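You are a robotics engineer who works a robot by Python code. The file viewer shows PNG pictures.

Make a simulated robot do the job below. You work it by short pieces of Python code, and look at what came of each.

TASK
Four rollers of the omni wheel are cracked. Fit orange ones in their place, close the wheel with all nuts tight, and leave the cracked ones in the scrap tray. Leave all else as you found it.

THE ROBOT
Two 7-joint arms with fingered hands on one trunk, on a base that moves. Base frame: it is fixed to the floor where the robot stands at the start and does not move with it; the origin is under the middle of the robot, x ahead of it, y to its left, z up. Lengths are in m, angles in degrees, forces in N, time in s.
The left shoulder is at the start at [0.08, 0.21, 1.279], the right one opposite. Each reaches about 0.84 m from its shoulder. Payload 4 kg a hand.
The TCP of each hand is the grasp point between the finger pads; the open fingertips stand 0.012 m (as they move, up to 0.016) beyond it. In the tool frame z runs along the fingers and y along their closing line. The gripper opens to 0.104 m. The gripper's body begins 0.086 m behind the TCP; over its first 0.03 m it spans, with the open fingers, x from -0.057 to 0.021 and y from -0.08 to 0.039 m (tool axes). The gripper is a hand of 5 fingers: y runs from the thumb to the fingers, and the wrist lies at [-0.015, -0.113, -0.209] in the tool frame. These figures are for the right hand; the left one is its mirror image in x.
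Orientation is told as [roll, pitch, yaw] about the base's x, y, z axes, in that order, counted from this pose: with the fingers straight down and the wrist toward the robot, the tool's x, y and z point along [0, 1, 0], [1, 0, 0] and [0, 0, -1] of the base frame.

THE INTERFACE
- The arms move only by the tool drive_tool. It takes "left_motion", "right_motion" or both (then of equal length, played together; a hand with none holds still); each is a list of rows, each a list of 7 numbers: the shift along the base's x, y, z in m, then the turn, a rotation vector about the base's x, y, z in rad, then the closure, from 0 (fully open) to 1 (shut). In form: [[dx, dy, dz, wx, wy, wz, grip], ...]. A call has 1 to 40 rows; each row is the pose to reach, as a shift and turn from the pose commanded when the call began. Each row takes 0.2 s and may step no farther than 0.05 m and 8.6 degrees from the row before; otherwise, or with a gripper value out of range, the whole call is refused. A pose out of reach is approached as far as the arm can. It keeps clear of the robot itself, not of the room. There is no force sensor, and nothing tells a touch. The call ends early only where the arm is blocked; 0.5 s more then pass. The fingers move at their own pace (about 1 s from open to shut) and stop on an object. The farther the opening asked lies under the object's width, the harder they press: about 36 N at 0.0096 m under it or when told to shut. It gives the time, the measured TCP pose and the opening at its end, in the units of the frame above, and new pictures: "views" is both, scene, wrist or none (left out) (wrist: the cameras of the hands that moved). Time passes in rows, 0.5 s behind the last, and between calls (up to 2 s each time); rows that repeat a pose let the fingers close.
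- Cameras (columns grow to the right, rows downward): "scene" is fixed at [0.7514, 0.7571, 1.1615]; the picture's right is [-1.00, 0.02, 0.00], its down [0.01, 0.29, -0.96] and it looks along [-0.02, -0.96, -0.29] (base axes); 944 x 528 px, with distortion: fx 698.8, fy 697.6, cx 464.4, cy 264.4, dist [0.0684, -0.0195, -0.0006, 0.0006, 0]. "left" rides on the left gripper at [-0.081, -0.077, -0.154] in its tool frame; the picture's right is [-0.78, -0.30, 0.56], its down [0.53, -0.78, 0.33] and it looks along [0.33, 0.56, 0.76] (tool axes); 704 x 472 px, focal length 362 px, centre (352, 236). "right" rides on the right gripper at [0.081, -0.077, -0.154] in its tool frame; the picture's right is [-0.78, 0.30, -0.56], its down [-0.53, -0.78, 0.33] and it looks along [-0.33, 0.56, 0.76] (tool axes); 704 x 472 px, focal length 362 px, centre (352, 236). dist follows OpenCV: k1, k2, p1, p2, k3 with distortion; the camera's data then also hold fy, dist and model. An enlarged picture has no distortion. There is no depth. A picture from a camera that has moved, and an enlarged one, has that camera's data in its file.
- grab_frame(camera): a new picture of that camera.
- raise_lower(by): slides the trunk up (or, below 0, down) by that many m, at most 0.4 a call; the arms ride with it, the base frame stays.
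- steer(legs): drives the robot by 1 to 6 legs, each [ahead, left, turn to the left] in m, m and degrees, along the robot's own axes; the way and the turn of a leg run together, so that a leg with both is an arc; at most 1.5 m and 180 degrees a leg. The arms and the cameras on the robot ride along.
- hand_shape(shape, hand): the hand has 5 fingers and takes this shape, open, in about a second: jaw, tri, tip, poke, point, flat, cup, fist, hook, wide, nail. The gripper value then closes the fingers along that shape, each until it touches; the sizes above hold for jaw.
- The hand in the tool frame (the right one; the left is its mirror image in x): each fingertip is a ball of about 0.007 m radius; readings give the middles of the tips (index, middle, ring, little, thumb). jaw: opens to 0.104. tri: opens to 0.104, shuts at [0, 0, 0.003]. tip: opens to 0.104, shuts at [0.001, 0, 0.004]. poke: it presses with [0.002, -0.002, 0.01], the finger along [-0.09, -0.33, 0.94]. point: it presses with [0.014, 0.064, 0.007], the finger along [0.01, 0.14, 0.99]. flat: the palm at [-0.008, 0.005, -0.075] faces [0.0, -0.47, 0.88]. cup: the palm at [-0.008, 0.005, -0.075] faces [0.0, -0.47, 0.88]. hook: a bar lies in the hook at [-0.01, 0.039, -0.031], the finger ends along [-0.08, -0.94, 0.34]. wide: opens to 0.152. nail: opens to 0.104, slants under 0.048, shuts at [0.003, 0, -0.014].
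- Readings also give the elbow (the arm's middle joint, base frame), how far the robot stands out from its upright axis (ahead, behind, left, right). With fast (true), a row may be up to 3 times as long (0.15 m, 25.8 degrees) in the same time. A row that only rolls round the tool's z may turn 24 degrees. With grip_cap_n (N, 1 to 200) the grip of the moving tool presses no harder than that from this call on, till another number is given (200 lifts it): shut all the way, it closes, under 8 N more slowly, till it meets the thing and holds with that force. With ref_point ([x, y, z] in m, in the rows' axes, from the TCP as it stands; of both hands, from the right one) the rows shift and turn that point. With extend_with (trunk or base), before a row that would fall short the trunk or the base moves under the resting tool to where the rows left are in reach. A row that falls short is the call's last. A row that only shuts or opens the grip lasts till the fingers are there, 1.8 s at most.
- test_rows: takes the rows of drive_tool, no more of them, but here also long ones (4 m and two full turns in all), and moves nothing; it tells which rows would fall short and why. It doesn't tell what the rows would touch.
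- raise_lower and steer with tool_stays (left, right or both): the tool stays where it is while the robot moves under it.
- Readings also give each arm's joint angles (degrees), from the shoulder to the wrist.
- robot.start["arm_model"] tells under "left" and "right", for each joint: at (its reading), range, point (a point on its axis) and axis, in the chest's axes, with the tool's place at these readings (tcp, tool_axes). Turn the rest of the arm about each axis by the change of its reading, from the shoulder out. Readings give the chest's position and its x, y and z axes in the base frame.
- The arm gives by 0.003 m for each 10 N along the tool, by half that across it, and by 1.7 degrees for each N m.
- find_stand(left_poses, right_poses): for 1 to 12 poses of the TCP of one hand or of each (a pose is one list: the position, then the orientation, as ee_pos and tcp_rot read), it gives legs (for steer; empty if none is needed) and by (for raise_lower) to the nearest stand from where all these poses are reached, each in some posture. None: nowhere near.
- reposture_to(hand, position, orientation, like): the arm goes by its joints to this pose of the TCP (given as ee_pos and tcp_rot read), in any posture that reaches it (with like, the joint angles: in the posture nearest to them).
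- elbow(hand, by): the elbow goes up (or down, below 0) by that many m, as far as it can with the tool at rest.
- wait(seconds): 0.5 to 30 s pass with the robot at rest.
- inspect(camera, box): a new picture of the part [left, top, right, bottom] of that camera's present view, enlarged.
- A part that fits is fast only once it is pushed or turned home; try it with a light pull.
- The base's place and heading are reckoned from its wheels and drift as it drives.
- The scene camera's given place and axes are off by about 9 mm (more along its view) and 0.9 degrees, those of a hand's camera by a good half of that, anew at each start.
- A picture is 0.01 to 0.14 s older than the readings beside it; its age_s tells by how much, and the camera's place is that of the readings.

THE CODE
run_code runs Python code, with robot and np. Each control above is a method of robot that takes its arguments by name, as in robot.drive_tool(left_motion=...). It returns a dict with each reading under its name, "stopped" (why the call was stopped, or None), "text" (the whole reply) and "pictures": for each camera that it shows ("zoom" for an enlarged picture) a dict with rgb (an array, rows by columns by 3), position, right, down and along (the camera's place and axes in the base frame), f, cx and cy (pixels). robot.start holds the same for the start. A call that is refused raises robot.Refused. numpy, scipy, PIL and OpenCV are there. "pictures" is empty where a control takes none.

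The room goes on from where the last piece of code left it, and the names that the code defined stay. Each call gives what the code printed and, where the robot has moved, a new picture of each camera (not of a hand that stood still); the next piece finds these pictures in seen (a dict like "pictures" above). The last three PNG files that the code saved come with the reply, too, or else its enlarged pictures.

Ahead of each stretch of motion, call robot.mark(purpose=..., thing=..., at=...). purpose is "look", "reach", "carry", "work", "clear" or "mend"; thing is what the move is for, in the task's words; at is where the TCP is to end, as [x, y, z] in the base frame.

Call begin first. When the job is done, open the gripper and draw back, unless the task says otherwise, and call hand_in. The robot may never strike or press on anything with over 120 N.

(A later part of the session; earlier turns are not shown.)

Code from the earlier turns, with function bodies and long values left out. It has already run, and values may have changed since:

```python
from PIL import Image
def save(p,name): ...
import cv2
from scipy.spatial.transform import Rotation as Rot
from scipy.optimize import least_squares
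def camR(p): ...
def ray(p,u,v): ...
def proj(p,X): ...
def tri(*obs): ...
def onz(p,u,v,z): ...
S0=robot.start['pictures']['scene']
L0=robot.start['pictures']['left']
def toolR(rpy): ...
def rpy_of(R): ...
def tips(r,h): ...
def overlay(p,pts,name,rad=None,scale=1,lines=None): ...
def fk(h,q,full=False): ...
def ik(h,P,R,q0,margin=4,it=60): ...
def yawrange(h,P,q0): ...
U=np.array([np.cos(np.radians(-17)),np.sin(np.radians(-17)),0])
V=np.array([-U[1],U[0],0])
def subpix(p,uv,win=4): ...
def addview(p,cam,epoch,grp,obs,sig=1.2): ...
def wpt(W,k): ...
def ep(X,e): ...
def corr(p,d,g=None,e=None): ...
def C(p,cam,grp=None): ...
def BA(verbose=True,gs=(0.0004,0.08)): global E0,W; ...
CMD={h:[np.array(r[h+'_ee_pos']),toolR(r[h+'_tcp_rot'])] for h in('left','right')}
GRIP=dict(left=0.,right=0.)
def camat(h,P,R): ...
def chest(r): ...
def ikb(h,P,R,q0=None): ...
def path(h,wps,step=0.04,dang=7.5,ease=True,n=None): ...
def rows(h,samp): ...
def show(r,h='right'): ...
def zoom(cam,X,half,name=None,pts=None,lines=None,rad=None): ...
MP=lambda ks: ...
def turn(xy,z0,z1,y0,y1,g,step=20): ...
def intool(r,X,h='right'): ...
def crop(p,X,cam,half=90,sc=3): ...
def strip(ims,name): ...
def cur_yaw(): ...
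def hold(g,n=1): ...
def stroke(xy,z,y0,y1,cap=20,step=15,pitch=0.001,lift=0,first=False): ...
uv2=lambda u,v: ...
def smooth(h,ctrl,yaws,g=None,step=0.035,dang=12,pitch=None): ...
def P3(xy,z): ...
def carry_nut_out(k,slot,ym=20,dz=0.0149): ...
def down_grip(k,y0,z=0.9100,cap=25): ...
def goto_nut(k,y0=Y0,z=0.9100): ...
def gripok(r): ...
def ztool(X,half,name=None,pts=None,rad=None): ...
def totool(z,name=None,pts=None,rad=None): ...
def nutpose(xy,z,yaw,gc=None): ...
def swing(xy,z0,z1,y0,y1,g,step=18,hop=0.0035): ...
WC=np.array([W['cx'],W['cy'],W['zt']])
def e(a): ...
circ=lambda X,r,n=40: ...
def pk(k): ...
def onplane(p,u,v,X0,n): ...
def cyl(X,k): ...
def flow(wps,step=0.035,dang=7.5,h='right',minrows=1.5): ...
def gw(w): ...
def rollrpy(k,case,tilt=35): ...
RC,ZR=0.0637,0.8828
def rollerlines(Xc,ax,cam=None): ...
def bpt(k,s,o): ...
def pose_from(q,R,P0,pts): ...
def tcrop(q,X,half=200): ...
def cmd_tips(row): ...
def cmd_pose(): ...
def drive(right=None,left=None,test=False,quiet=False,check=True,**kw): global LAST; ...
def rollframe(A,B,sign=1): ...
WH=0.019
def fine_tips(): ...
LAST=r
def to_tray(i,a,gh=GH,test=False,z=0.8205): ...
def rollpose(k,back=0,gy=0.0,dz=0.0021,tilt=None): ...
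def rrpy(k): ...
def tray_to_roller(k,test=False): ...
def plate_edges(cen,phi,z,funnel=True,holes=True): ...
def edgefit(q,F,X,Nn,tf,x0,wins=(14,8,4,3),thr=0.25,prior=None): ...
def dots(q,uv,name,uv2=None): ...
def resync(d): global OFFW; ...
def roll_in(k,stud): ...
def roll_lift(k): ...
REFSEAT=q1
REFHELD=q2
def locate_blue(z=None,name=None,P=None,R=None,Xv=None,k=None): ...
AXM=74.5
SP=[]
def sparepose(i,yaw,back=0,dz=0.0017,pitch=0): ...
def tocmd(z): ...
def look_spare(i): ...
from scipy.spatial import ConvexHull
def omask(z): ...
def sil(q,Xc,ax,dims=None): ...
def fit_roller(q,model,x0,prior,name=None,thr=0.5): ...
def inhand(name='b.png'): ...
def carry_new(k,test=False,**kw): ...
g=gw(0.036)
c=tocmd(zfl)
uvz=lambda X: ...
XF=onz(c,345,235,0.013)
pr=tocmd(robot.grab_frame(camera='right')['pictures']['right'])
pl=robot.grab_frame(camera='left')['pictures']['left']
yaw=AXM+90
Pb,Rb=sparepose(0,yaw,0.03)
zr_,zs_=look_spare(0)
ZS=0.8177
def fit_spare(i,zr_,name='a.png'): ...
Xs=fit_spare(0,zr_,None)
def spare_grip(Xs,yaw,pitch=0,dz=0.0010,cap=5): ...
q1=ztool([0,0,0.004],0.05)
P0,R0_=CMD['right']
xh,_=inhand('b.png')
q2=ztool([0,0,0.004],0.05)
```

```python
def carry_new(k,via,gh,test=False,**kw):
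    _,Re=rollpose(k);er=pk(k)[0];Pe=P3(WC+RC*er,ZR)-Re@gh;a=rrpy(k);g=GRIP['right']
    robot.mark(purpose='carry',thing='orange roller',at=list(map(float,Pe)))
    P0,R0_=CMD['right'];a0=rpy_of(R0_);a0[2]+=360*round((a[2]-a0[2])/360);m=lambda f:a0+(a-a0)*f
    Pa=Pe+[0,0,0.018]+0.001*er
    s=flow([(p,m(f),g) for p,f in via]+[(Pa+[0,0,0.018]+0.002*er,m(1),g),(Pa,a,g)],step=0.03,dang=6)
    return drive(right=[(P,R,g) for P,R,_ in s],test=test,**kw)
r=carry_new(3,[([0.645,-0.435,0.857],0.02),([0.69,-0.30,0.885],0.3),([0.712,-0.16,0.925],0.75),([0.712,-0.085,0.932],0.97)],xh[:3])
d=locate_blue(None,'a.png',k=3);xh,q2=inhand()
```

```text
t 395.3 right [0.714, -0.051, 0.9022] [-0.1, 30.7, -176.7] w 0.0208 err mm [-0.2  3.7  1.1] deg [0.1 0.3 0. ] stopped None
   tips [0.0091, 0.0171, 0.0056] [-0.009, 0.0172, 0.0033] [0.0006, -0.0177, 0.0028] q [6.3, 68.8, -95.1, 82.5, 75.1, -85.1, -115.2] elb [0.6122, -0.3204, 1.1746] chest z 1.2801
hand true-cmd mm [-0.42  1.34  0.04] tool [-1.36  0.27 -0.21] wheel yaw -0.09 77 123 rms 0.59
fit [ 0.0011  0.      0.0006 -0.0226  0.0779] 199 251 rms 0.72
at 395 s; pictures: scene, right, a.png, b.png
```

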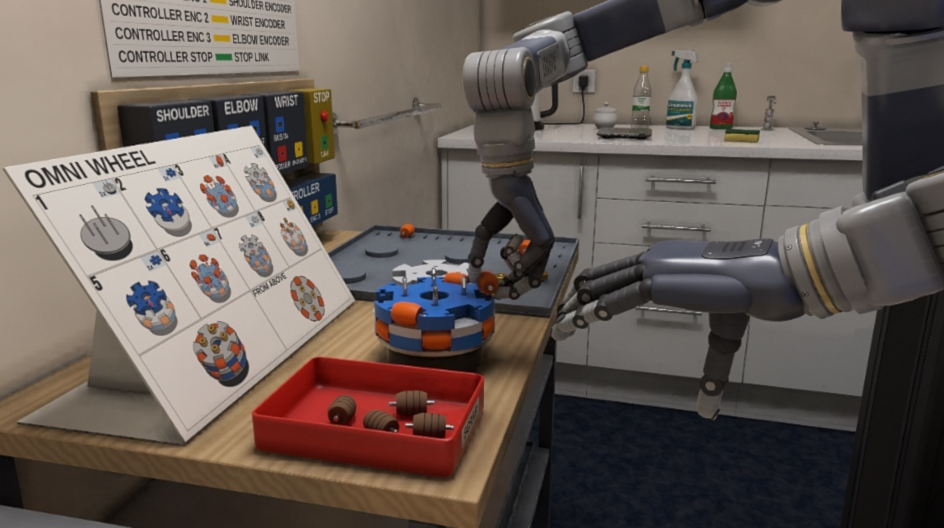

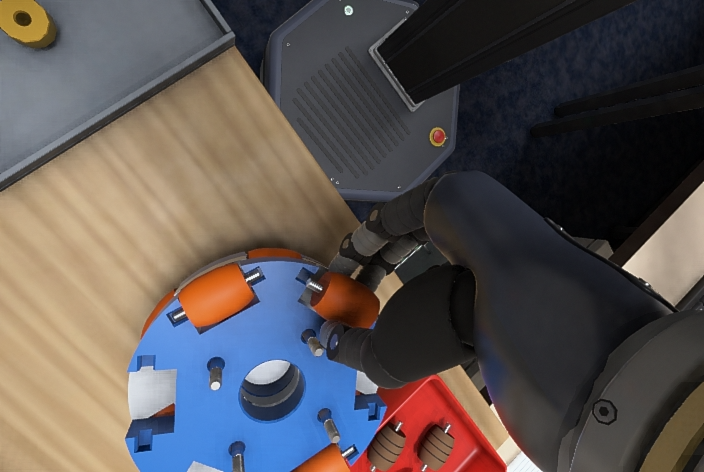

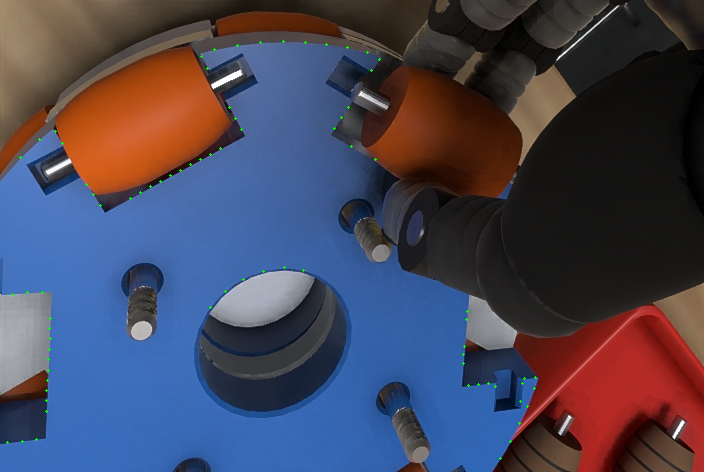

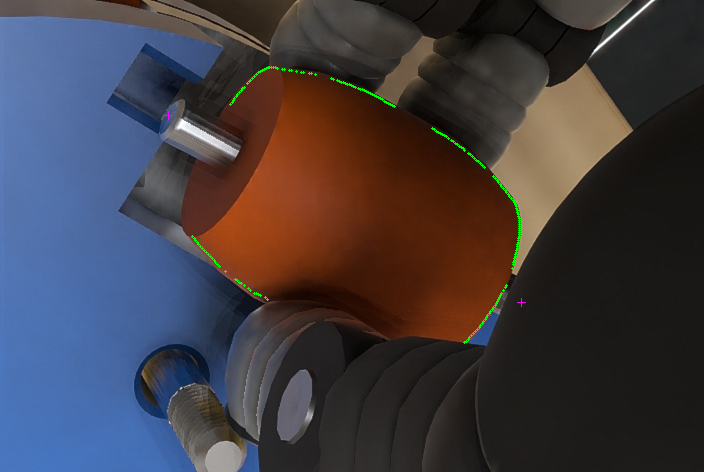

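```python
resync(d)
def contour(q,Xc,thr):
    m=(omask(q)>thr).astype(np.uint8);m=cv2.morphologyEx(m,cv2.MORPH_OPEN,np.ones((3,3),np.uint8));n,lab=cv2.connectedComponents(m)
    u,v=proj(q,Xc)[0];H,Wd=m.shape;win=lab[max(0,int(v)-30):int(v)+30,max(0,int(u)-30):int(u)+30];win=win[win>0]
    if not len(win):return np.zeros((0,2))
    cs,_=cv2.findContours((lab==np.bincount(win).argmax()).astype(np.uint8),cv2.RETR_EXTERNAL,cv2.CHAIN_APPROX_NONE);c=max(cs,key=len)[:,0].astype(float)
    hull=ConvexHull(c).equations;return c[(c@hull[:,:2].T+hull[:,2]).max(1)>-1.0][::2]
def fit_held(cams=('right','scene','left'),show_=True):
    P,R_=CMD['right'];X0=P+R_@np.array([0,0,0.001]);Q=[]
    for c in cams:
        z=zoom(c,X0,0.04);Q.append(tocmd(z) if c=='right' else C(z,c))
    Cs=[contour(q,X0,0.5 if c!='left' else 0.68) for q,c in zip(Q,cams)]
    model=lambda x:(P+R_@x[:3],R_@np.array([1,x[3],x[4]]));x0=np.r_[0,0,0.001,0,0,np.zeros(2*len(Q))];pr=np.r_[.003,.0003,.003,.05,.08,np.concatenate([[0.01,0.01] if c=='right' else [0.6,0.6] for c in cams])]
    def f(x):
        o=[]
        for i,(q,c) in enumerate(zip(Q,Cs)):
            E=sil(q,*model(x));o.append(((c-x[5+2*i:7+2*i])@E[:,:2].T+E[:,2]).max(1)+0.5 if len(c) else np.zeros(0))
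        return np.r_[np.concatenate(o),(x-x0)/pr]
    x=x0.copy()
    for fs in(8,3,1):s=least_squares(f,x,loss='cauchy',f_scale=fs,x_scale=pr);x=s.x
    i=0;ims=[]
    for q,c in zip(Q,Cs):
        r_=s.fun[i:i+len(c)];i+=len(c);Xc,ax=model(x);dots(q,c[np.abs(r_)<1.5],'t.png',proj(q,np.array([Xc+sg*0.0236*ax/np.linalg.norm(ax) for sg in(-1,1)])))
        u,v=proj(q,Xc)[0];ims.append(Image.open('t.png').crop((int(u-210),int(v-190),int(u+210),int(v+190))));print(len(c),(np.abs(r_)<1.5).sum(),end=' | ')
    import os;os.remove('t.png')
    strip(ims,'b.png');print('in hand',x);return x[:5]
xh=fit_held()
```

```text
235 188 | 154 87 | 123 93 | in hand [  0.0008   0.0003   0.0011  -0.0364   0.0559  -0.       0.       1.3132  -0.8242  -3.2484 -11.2244]
at 395 s; pictures: b.png
```

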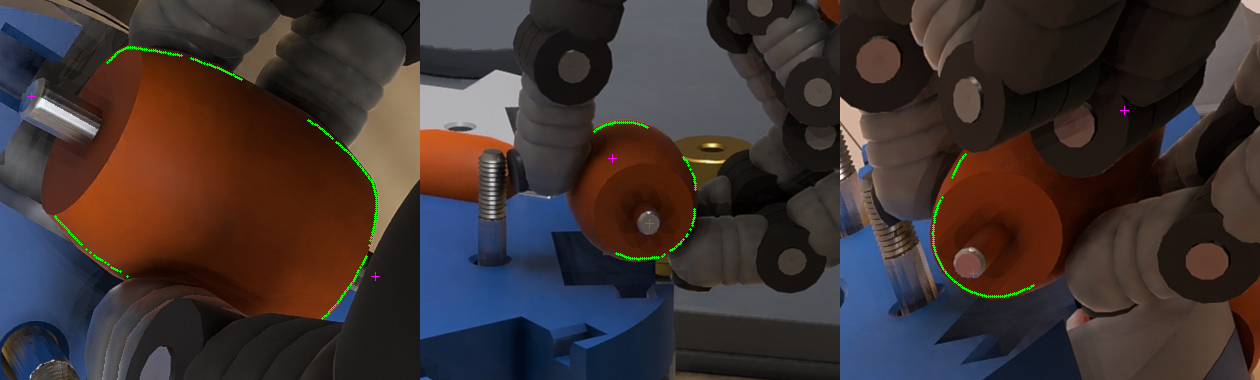

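```python
def seatpose(k,xh):
    er,et=pk(k);_,Re=rollpose(k);ax=Re@np.array([1,xh[3],xh[4]]);ax/=np.linalg.norm(ax)
    w=np.cross(ax,et);Rn=Rot.from_rotvec(w/np.linalg.norm(w)*np.arcsin(np.linalg.norm(w))).as_matrix()@Re
    return P3(WC+RC*er,ZR)-Rn@xh[:3],Rn
def seat(k,xh,dz=0.0005):
    Pe,Rn=seatpose(k,xh);g=GRIP['right']
    return drive(right=[(Pe+[0,0,h],Rn,g) for h in(0.0155,0.0135,0.0105,0.007,0.004,0.0018,dz)])
r=seat(3,xh)
d=locate_blue(None,None,k=3)
q1=ztool([0,0,0.004],0.05);strip([tcrop(q,[0,0,0.004]) for q in(REFSEAT,q1)],'a.png');zoom('scene',P3(WC+RC*pk(3)[0],ZR),0.04,'b.png');
```

```text
t 396.7 right [0.7148, -0.0524, 0.8877] [1.9, 30.8, -178.8] w 0.0207 err mm [-0.3  2.1  3.3] deg [0.  0.2 0.3] stopped None
   tips [0.0083, 0.0169, 0.0033] [-0.009, 0.0172, 0.0033] [0.0006, -0.0177, 0.0028] q [4.5, 68.4, -96.7, 79.8, 74.8, -84.0, -112.3] elb [0.6127, -0.3126, 1.1682] chest z 1.2779
hand true-cmd mm [0.01 0.18 2.36] tool [-0.11 -1.23 -2.02] wheel yaw -0.41 79 135 rms 0.56
at 397 s; pictures: scene, right, a.png, b.png
```

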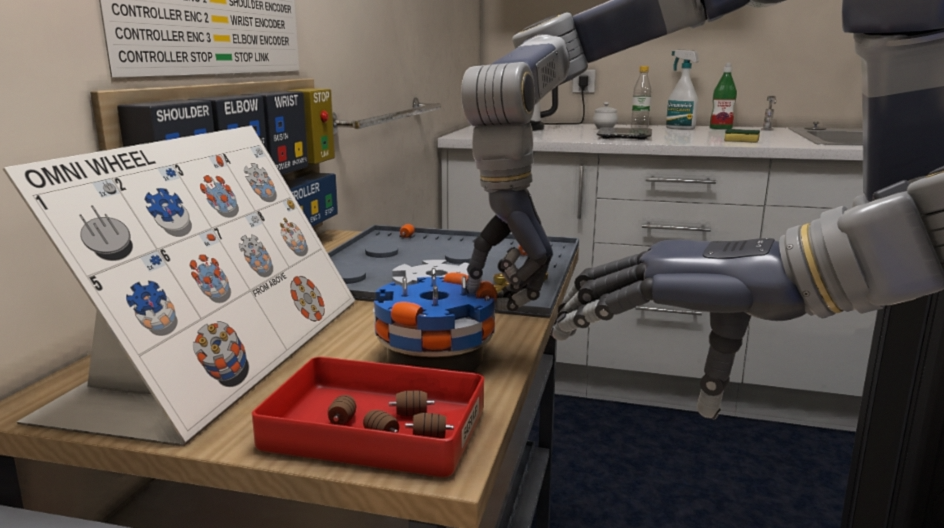

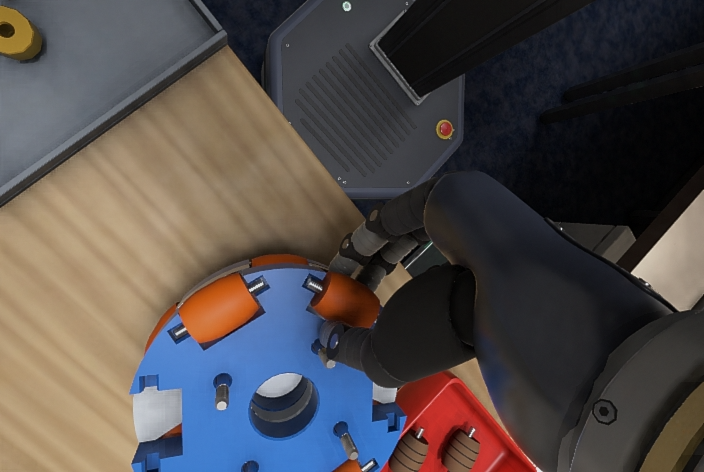

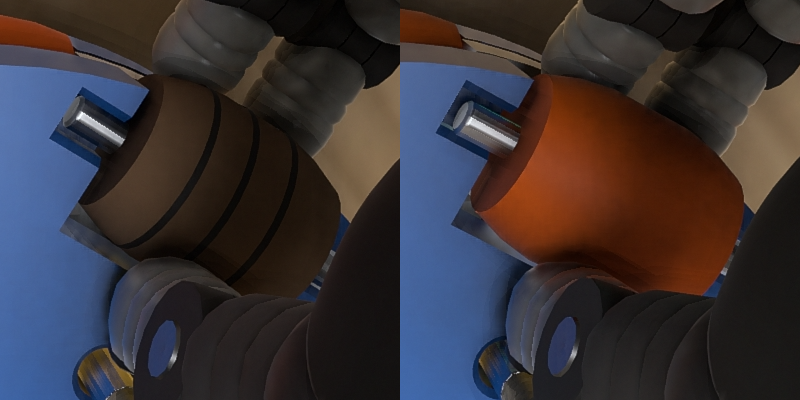

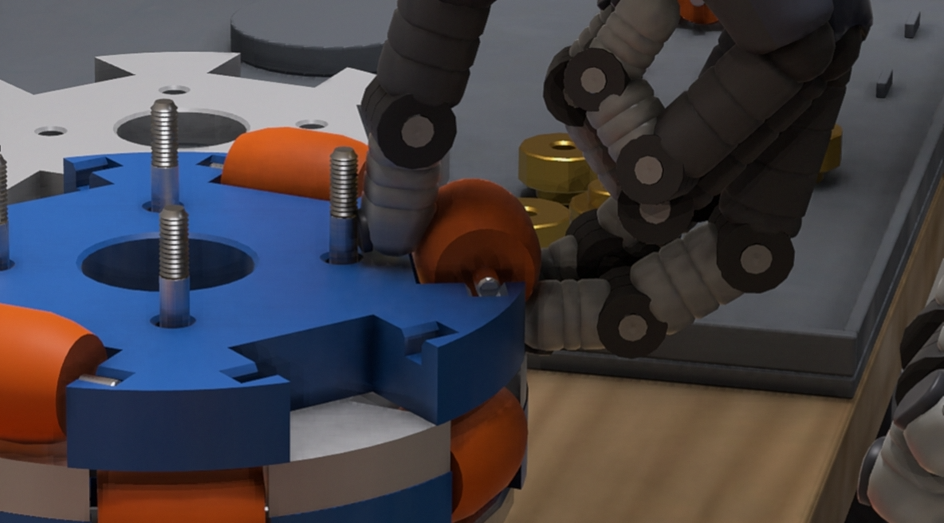

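```python
def release_roller(k,up=0.002):
    P,R_=CMD['right'];P=P+[0,0,up];y,z=R_[:,1],R_[:,2]
    robot.mark(purpose='clear',thing='orange roller',at=list(map(float,P-0.03*z)))
    s=[(P+0.002*y,R_,gw(0.026)),(P+0.004*y,R_,gw(0.031)),(P+0.004*y,R_,gw(0.031))]+[(P+0.004*y-b*z,R_,gw(0.031)) for b in(0.004,0.013,0.028)]
    return drive(right=s)
r=release_roller(3)
zoom('scene',WC,0.085,'b.png');zoom('right',P3(WC+RC*pk(3)[0],ZR),0.05,'a.png');
```

```text
t 399.0 right [0.6967, -0.0518, 0.9091] [1.8, 30.8, -178.8] w 0.0328 err mm [-0.5  2.   0.8] deg [0.1 0.2 0.4] stopped None
   tips [0.0093, 0.0217, 0.0021] [-0.0089, 0.023, 0.0045] [0.0004, -0.0244, 0.0028] q [6.0, 69.6, -95.6, 85.9, 75.2, -86.7, -108.4] elb [0.614, -0.3193, 1.1741] chest z 1.2776
at 399 s; pictures: scene, right, b.png, a.png
```

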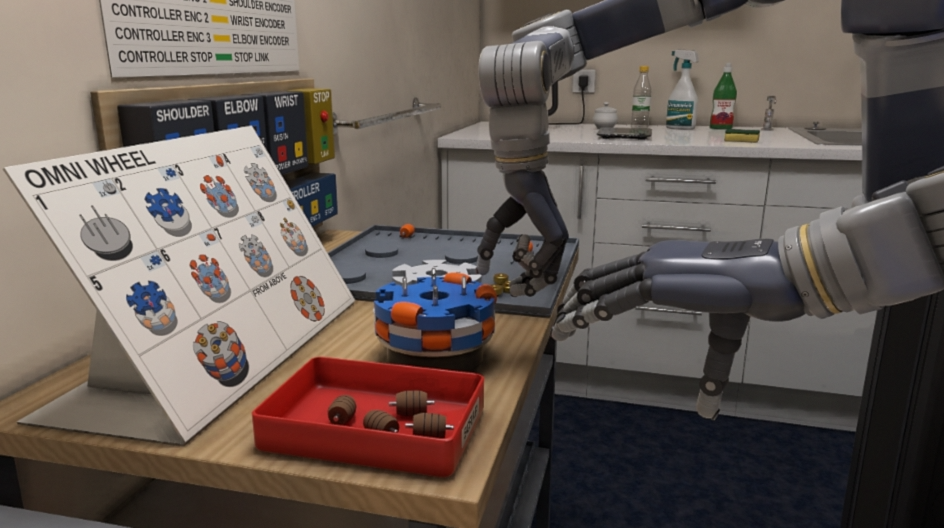

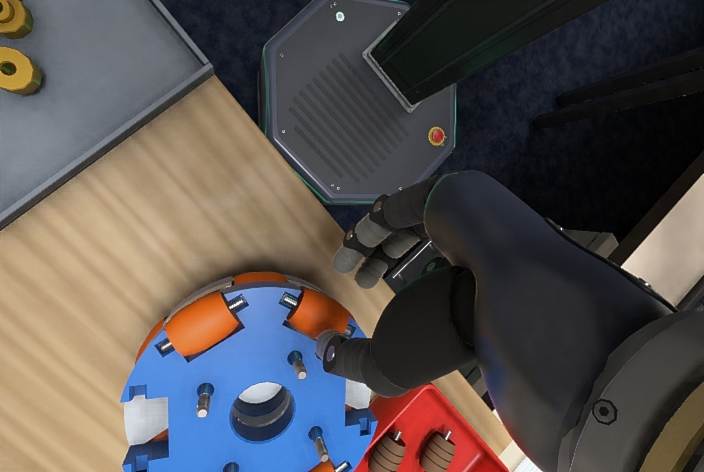

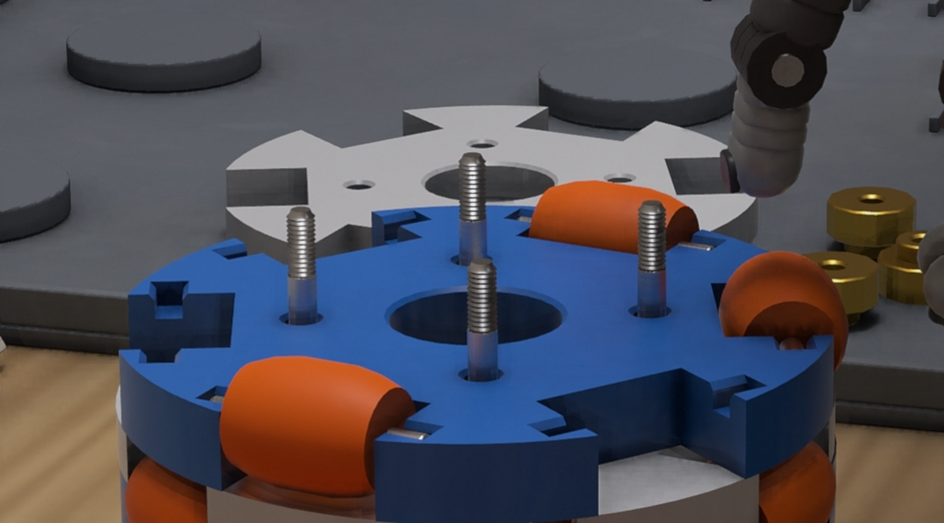

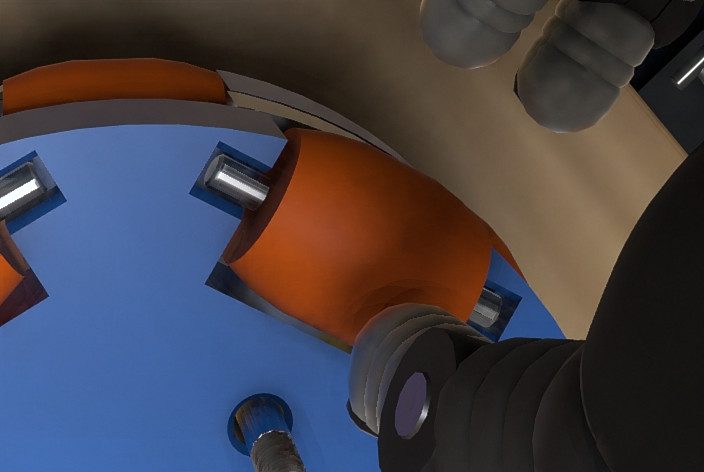

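```python
yaw=AXM-90;SP[2][2]=ZS;Pb,Rb=sparepose(2,yaw,0.03);g=gw(0.036)
robot.mark(purpose='reach',thing='orange roller',at=list(map(float,sparepose(2,yaw)[0])))
P0=CMD['right'][0].copy()
s=flow([(P0+[-0.004,-0.01,0.025],[0,26,172],g),([0.69,-0.2,0.945],[0,10,115],g),([0.65,-0.39,0.92],[0,0,40],g),(Pb+[0.002,0.01,0.022],[0,0,yaw+6],g),(Pb,[0,0,yaw],g)],step=0.04,dang=11)
r=drive(right=s,fast=True)
zr_,zs_=look_spare(2);Xs=fit_spare(2,zr_,'c.png')
```

```text
t 404.9 right [0.6206, -0.5192, 0.8488] [0.3, -0.1, -15.2] w 0.0373 err mm [ 2.3  0.2 -0.6] deg [ 0.3 -0.2  0.3] stopped None
   tips [0.0093, 0.0246, 0.0034] [-0.0087, 0.026, 0.004] [0.0001, -0.0263, 0.0029] q [103.1, 18.0, -65.1, 92.2, 36.1, -67.9, -32.9] elb [0.2982, -0.2966, 0.9905] chest z 1.2787
fit [0.0015 0.0012 0.3107] 206 297 rms 0.80
at 405 s; pictures: scene, right, a.png, b.png, c.png
```

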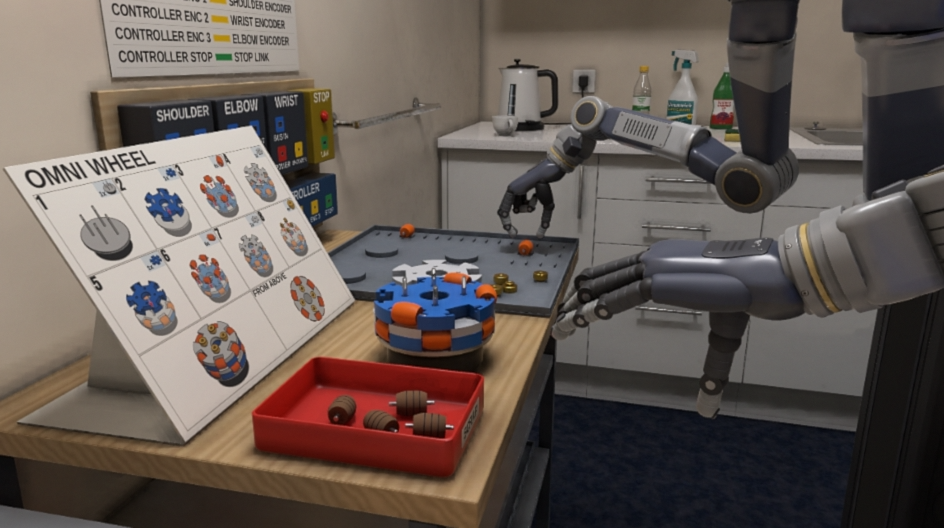

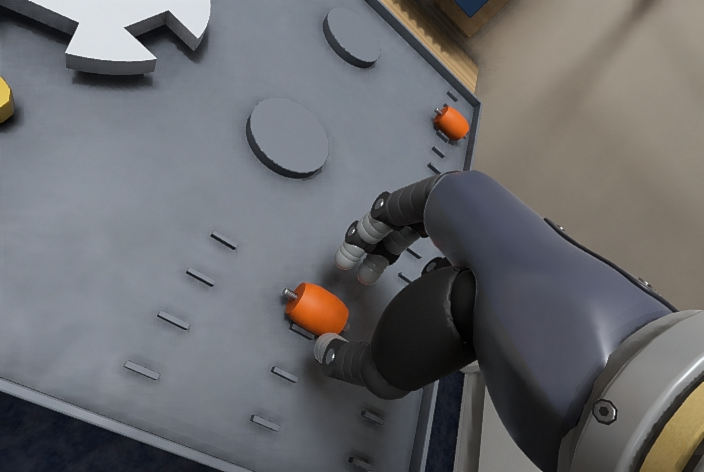

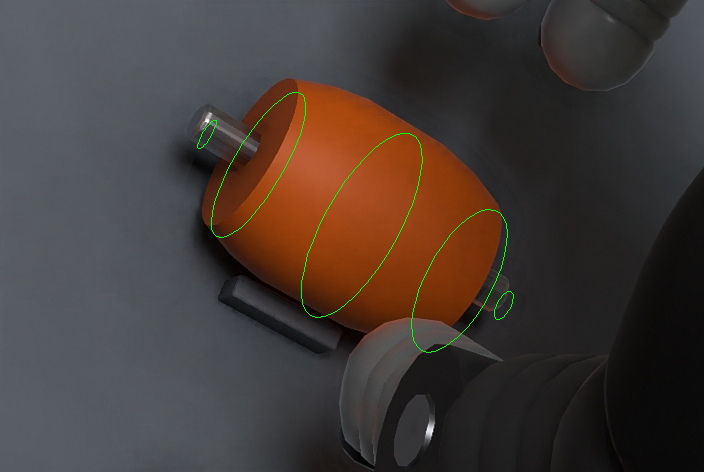

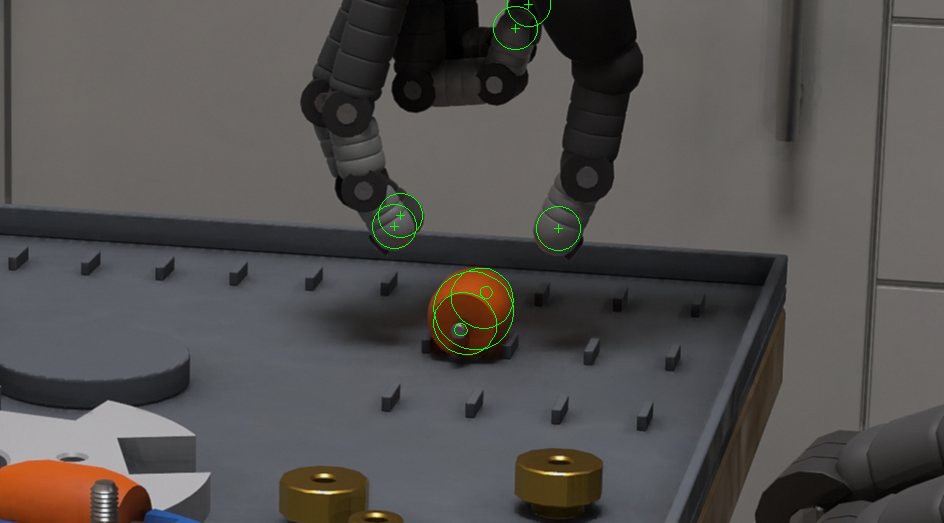

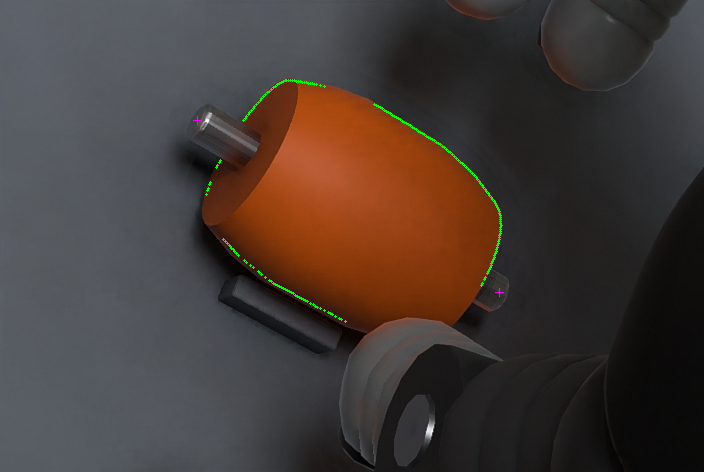

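```python
z4h=tocmd(zoom('right',SP[3],0.05));save(z4h,'c.png')
r=spare_grip(Xs,yaw);q1=ztool([0,0,0.004],0.05)
robot.mark(purpose='carry',thing='orange roller',at=list(map(float,rollpose(0)[0])))
P0,R0_=CMD['right'];r=drive(right=[(P0+[0,0,d],R0_,gw(WH)) for d in(0.002,0.006,0.012)])
xh,_=inhand('b.png');q2=ztool([0,0,0.004],0.05);strip([tcrop(q,[0,0,0.004]) for q in(REFHELD,q1,q2)],'a.png')
```

```text
t 407.2 right [0.6215, -0.5173, 0.8195] [0.2, -0.2, -15.2] w 0.0221 err mm [1.7 0.9 0.8] deg [ 0.1 -0.2  0.3] stopped None
   tips [0.0092, 0.018, 0.0045] [-0.0082, 0.0181, 0.0026] [0.0002, -0.0183, 0.0036] q [98.1, 13.1, -57.3, 87.8, 33.7, -65.1, -39.2] elb [0.3119, -0.2754, 0.9821] chest z 1.2789
t 408.3 right [0.6209, -0.5159, 0.8325] [0.2, 0.0, -15.2] w 0.0212 err mm [1.1 2.3 1.8] deg [ 0.2 -0.1  0.3] stopped None
   tips [0.0093, 0.0161, 0.0047] [-0.0084, 0.0174, 0.0034] [0.0002, -0.0183, 0.0036] q [93.2, 12.4, -50.8, 89.8, 32.4, -68.0, -39.2] elb [0.3199, -0.2709, 0.9815] chest z 1.2784
fit [ 0.0008 -0.0007 -0.0011 -0.0316  0.0878] 182 242 rms 0.71
at 408 s; pictures: scene, right, c.png, b.png, a.png
```

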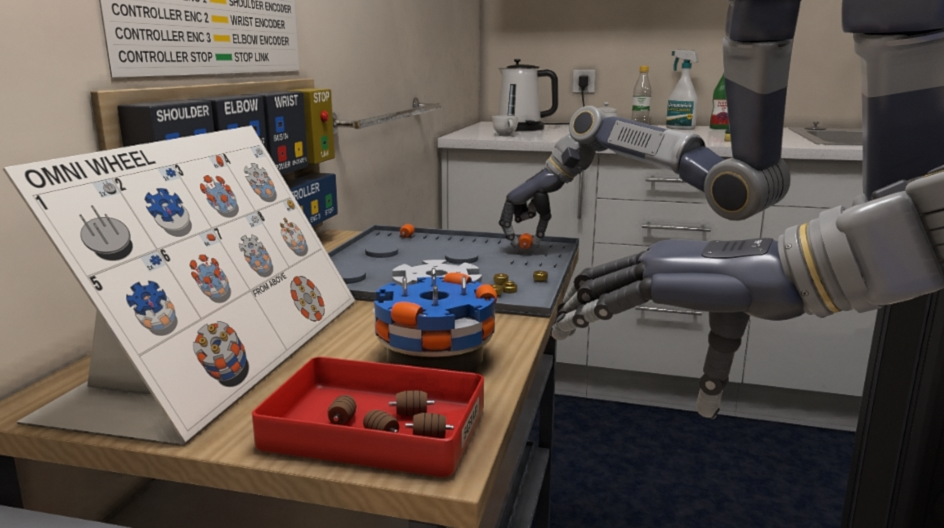

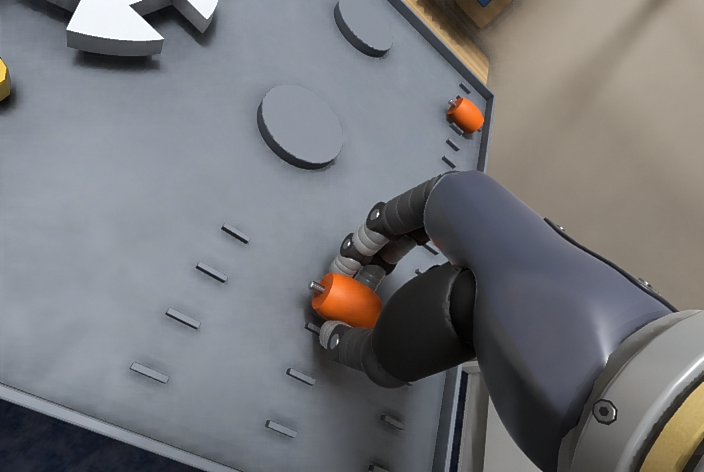

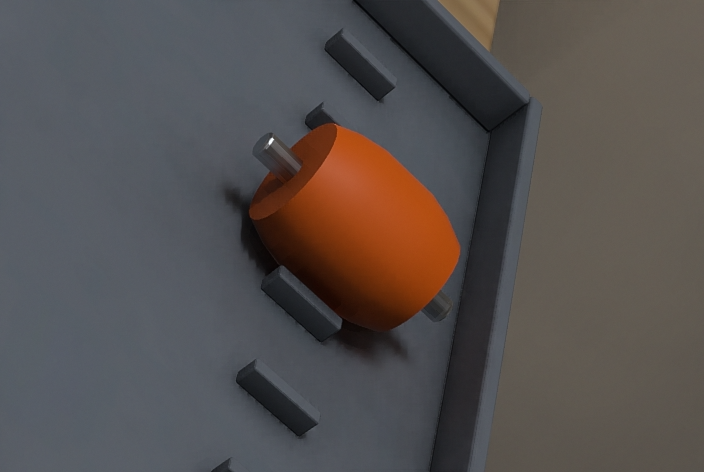

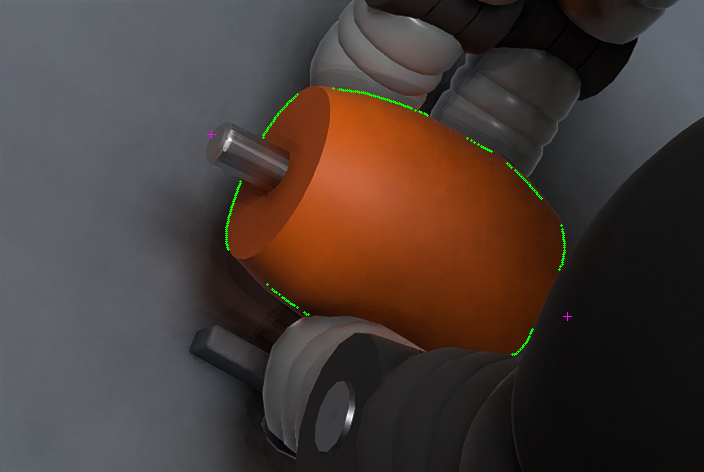

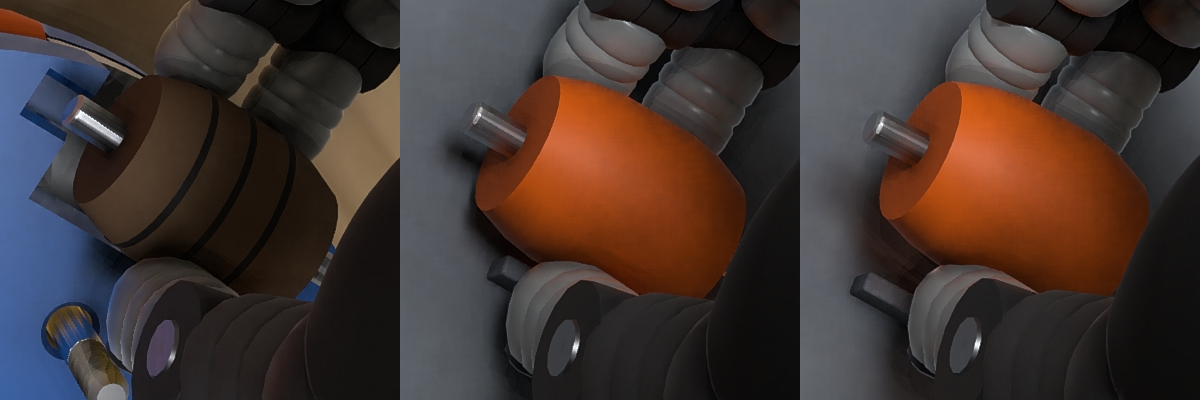

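```python
r=carry_new(0,[([0.632,-0.50,0.86],0.02),([0.73,-0.35,0.89],0.35),([0.815,-0.19,0.928],0.75),([0.843,-0.085,0.932],0.97)],xh[:3])
assert r['right_grip_width']>0.0195
d=locate_blue(None,'a.png',k=0);resync(d);xh=fit_held(('right','scene'))
```

```text
t 414.2 right [0.8439, -0.0476, 0.9009] [0.0, 30.9, 3.6] w 0.0201 err mm [0.2 1.  1.4] deg [ 0.  -0.1  0.2] stopped None
   tips [0.0093, 0.0161, 0.0047] [-0.0098, 0.0166, 0.0041] [-0.0007, -0.0176, 0.0035] q [-12.1, 61.1, -48.7, 40.4, 38.2, -84.8, 28.1] elb [0.6036, -0.2305, 1.121] chest z 1.2785
hand true-cmd mm [ 0.21 -0.07  0.16] tool [-0.09  0.09 -0.24] wheel yaw -0.39 86 140 rms 0.61
216 167 | 158 85 | in hand [-0.0002 -0.0001 -0.     -0.0613 -0.0573 -0.      0.     -2.4371 -0.3998]
at 414 s; pictures: scene, right, a.png, b.png
```

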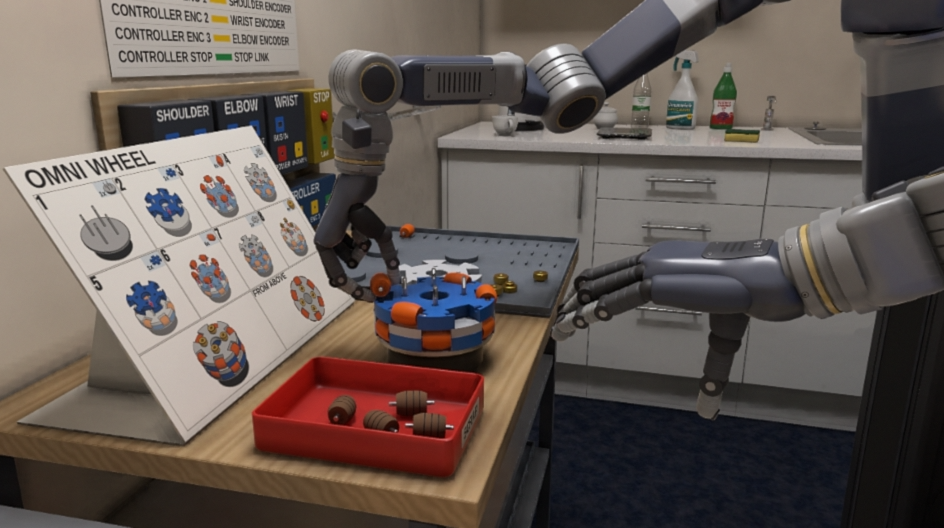

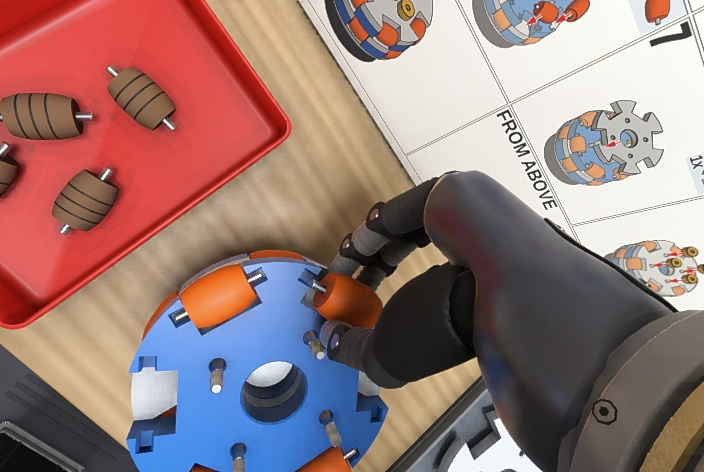

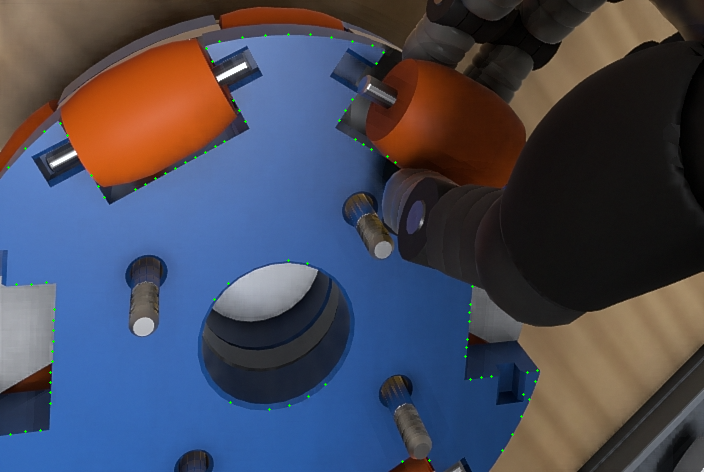

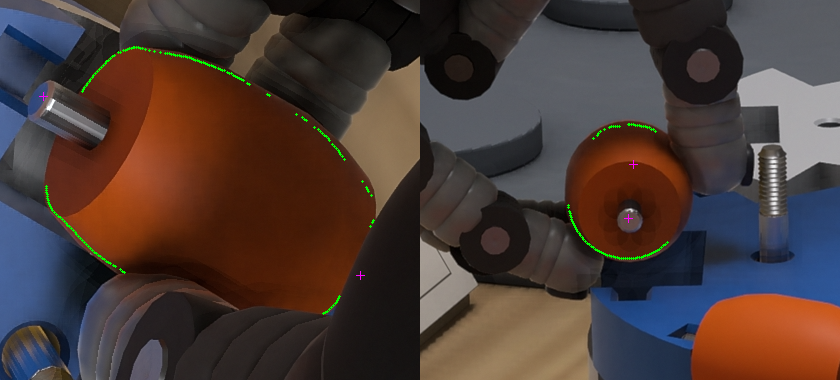

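```python
def seat(k,xh,dz=0.002):
    Pe,Rn=seatpose(k,xh);g=GRIP['right']
    return drive(right=[(Pe+[0,0,h],Rn,g) for h in(0.0155,0.0135,0.0105,0.007,0.004,dz)])
r=seat(0,xh)
d=locate_blue(None,None,k=0)
q1=ztool([0,0,0.004],0.05);strip([tcrop(q,[0,0,0.004]) for q in(REFSEAT,q1)],'a.png');zoom('scene',P3(WC+RC*pk(0)[0],ZR),0.04,'b.png');
```

```text
t 415.9 right [0.8439, -0.0459, 0.8874] [-5.0, 30.6, -0.3] w 0.0198 err mm [1.3 1.8 2.7] deg [ 0.3 -0.2  0.2] stopped None
   tips [0.0077, 0.0139, 0.0039] [-0.0098, 0.0166, 0.0041] [-0.0009, -0.0201, 0.0031] q [-15.0, 61.5, -50.2, 37.0, 35.5, -84.2, 30.8] elb [0.6066, -0.218, 1.1257] chest z 1.2785
hand true-cmd mm [ 0.58 -0.17  0.97] tool [-0.26 -0.   -1.11] wheel yaw -0.55 82 140 rms 0.59
at 416 s; pictures: scene, right, a.png, b.png
```

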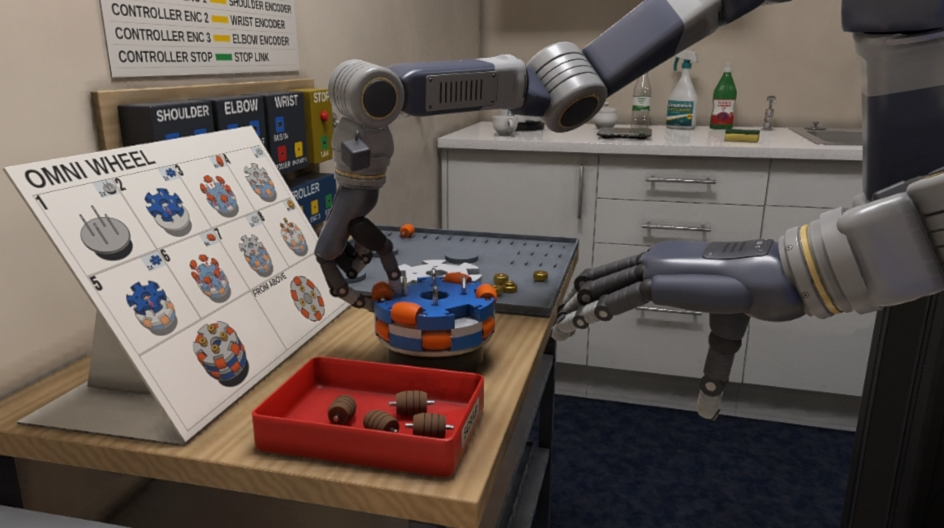

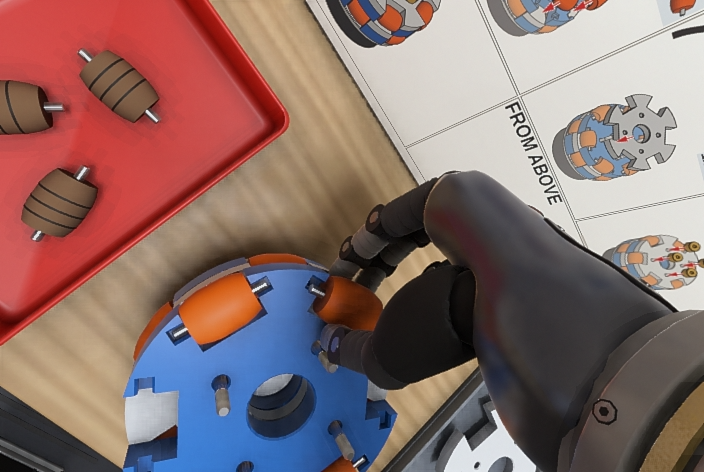

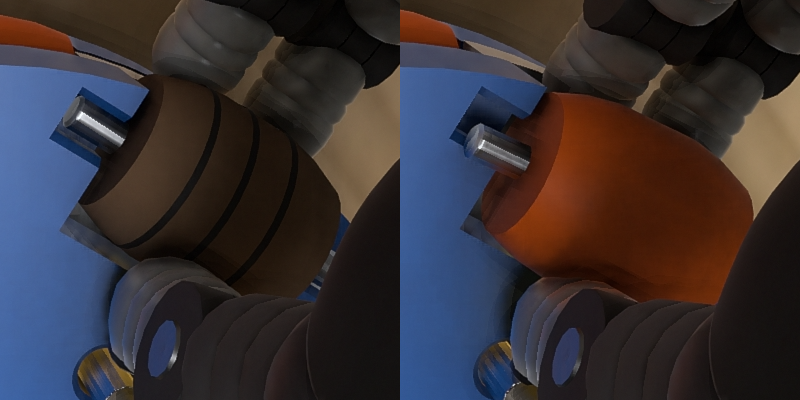

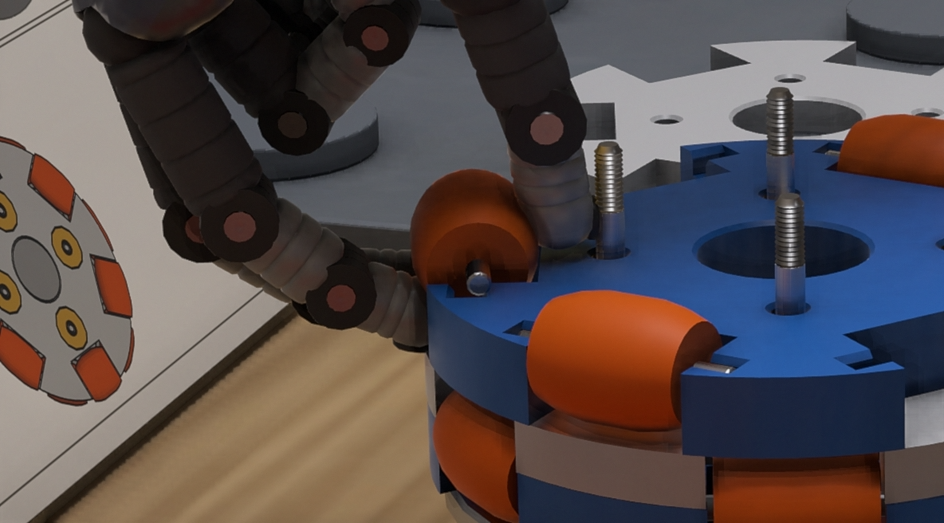

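```python
er,et=pk(0);Xseat=P3(WC+RC*er,ZR)
LN=rollerlines(Xseat,et)
zr_=zoom('right',Xseat,0.045);d=locate_blue(k=0)
overlay(tocmd(zr_),None,'a.png',lines=LN)
zs_=zoom('scene',Xseat+[0,0,0.005],0.04,'b.png',lines=LN)
zl_=zoom('left',Xseat+[0,0,0.005],0.045,'c.png',lines=LN)
print(LAST['text'])
```

```text
hand true-cmd mm [ 0.57 -0.15  0.98] tool [-0.25 -0.01 -1.11] wheel yaw -0.54 82 139 rms 0.57
time: 415.9
left_ee_pos: [0.6101, 0.2605, 0.9393]
left_tcp_rot: [-5.0, -25.1, -27.7]
left_grip_width: 0.1035
left_shape: jaw
left_fingertips: [[-0.0056, 0.0577, 0.0026], [0.0115, 0.0592, 0.0043], [0.0282, 0.0608, -0.0003], [0.0427, 0.0564, -0.0183], [0.0003, -0.0592, 0.0024]]
left_joint angles: [41.4, -19.5, 36.8, 117.3, 75.4, -101.1, -78.0]
left_elbow: [0.3254, 0.1183, 0.9995]
right_ee_pos: [0.8439, -0.0459, 0.8874]
right_tcp_rot: [-5.0, 30.6, -0.3]
right_grip_width: 0.0198
right_shape: tri
right_fingertips: [[0.0077, 0.0139, 0.0039], [-0.0098, 0.0166, 0.0041], [-0.026, -0.006, -0.06], [-0.0375, -0.0068, -0.0659], [-0.0009, -0.0201, 0.0031]]
right_joint angles: [-15.0, 61.5, -50.2, 37.0, 35.5, -84.2, 30.8]
right_elbow: [0.6066, -0.218, 1.1257]
right joints allow a turn about the tool's z of: [40.0, -50.0]
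trunk travel left (down, up): [-0.654, 0.186]
robot x, y, heading: [0.3012, -0.0052, -9.7]
stands out: [0.622, 0.27, 0.457, 0.288]
chest position: [0.3062, -0.0048, 1.2785]
chest axes: [[0.9855, -0.1694, -0.0017], [0.1694, 0.9855, -0.0007], [0.0018, 0.0004, 1.0]]
at 416 s; pictures: a.png, b.png, c.png
```

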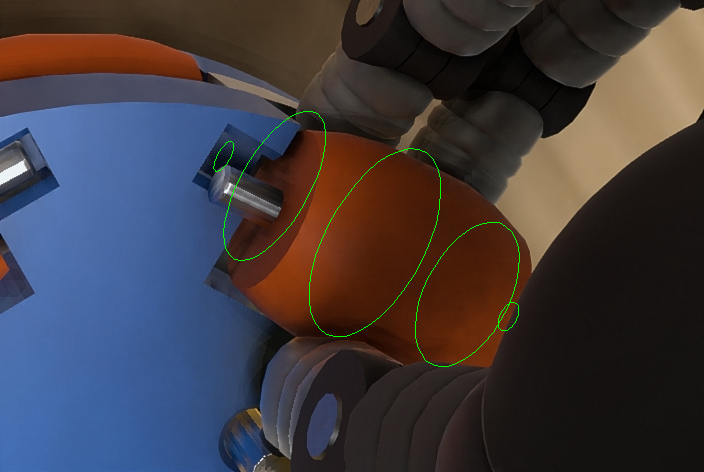

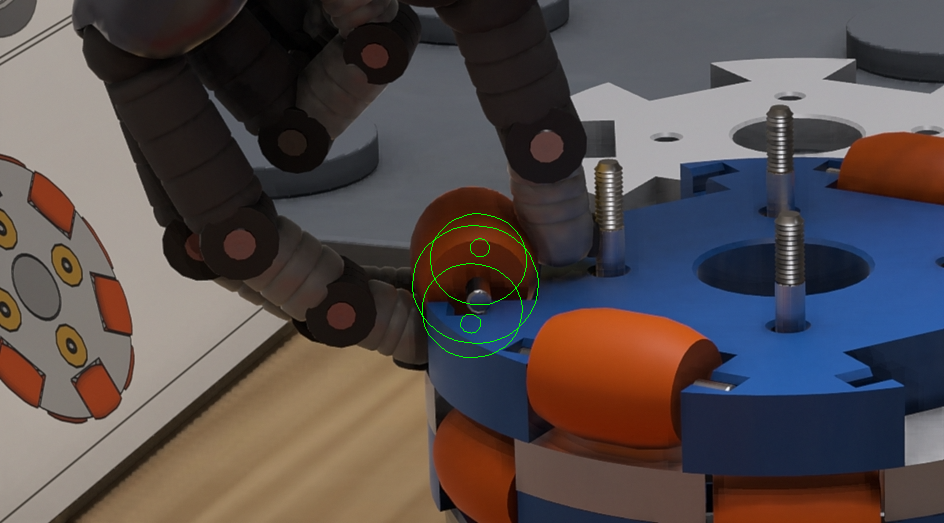

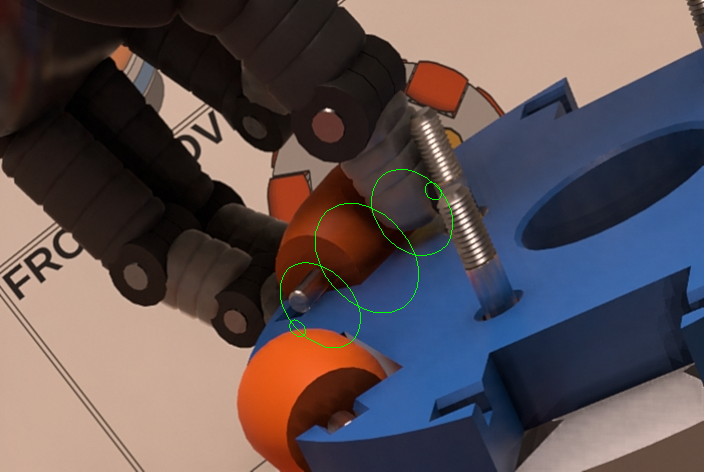

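```python
xh2=fit_held(('right','scene'))
P,R_=CMD['right'];Pt=P+d
Xc=Pt+R_@xh2[:3];ax=R_@np.array([1,xh2[3],xh2[4]]);ax/=np.linalg.norm(ax)
for nm,X in(('c',Xc),('+t',Xc+0.02*ax),('-t',Xc-0.02*ax)):
    v=X-Xseat;print(nm,'radial %.1f tang %.1f z %.1f'%(v@er*1000,v@et*1000,v[2]*1000))
print(xh)
```

```text
182 121 | 115 69 | in hand [ -0.0009  -0.0013   0.0001  -0.114   -0.0511  -0.       0.      -8.6756 -13.8969]
c radial -0.6 tang -0.8 z 3.6
+t radial -1.5 tang 19.2 z 4.0
-t radial 0.4 tang -20.8 z 3.2
[-0.0002 -0.0001 -0.     -0.0613 -0.0573]
at 416 s; pictures: b.png
```

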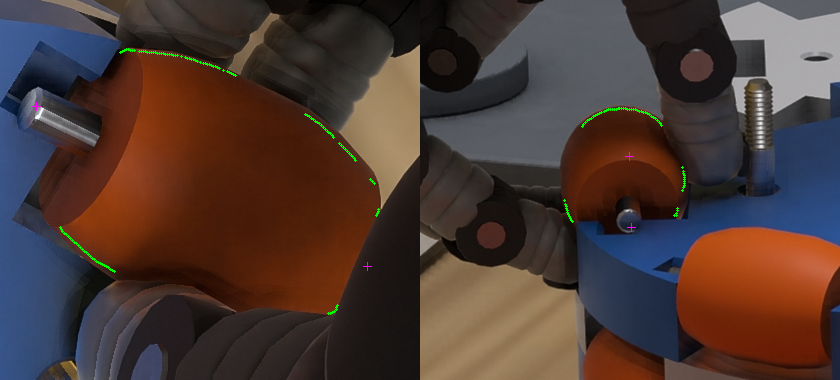

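```python
P,R_=CMD['right'];Rz=Rot.from_euler('z',-2.7,degrees=True).as_matrix()
Xc0=P+R_@xh2[:3]
Pn=Xc0+Rz@(P-Xc0)+0.0007*er+0.0005*et
robot.mark(purpose='carry',thing='orange roller',at=list(map(float,Pn)))
drive(right=[(Pn,Rz@R_,GRIP['right'])])
zr_=zoom('right',Xseat,0.045);d=locate_blue(k=0)
overlay(tocmd(zr_),None,'a.png',lines=LN)
zs_=zoom('scene',Xseat+[0,0,0.005],0.04,'b.png',lines=LN)
```

```text
t 416.6 right [0.844, -0.0457, 0.887] [-4.9, 30.5, -2.7] w 0.021 err mm [0.6 1.5 2.3] deg [ 0.4 -0.4  0.5] stopped None
   tips [0.008, 0.0142, 0.0026] [-0.0085, 0.0161, 0.0044] [-0.0004, -0.0193, 0.0031] q [-15.1, 61.5, -49.9, 36.8, 35.2, -84.4, 33.1] elb [0.6052, -0.2187, 1.1252] chest z 1.2788
hand true-cmd mm [ 0.   -0.49  0.54] tool [-0.53 -0.25 -0.43] wheel yaw -0.86 77 138 rms 0.53
at 417 s; pictures: scene, a.png, b.png
```

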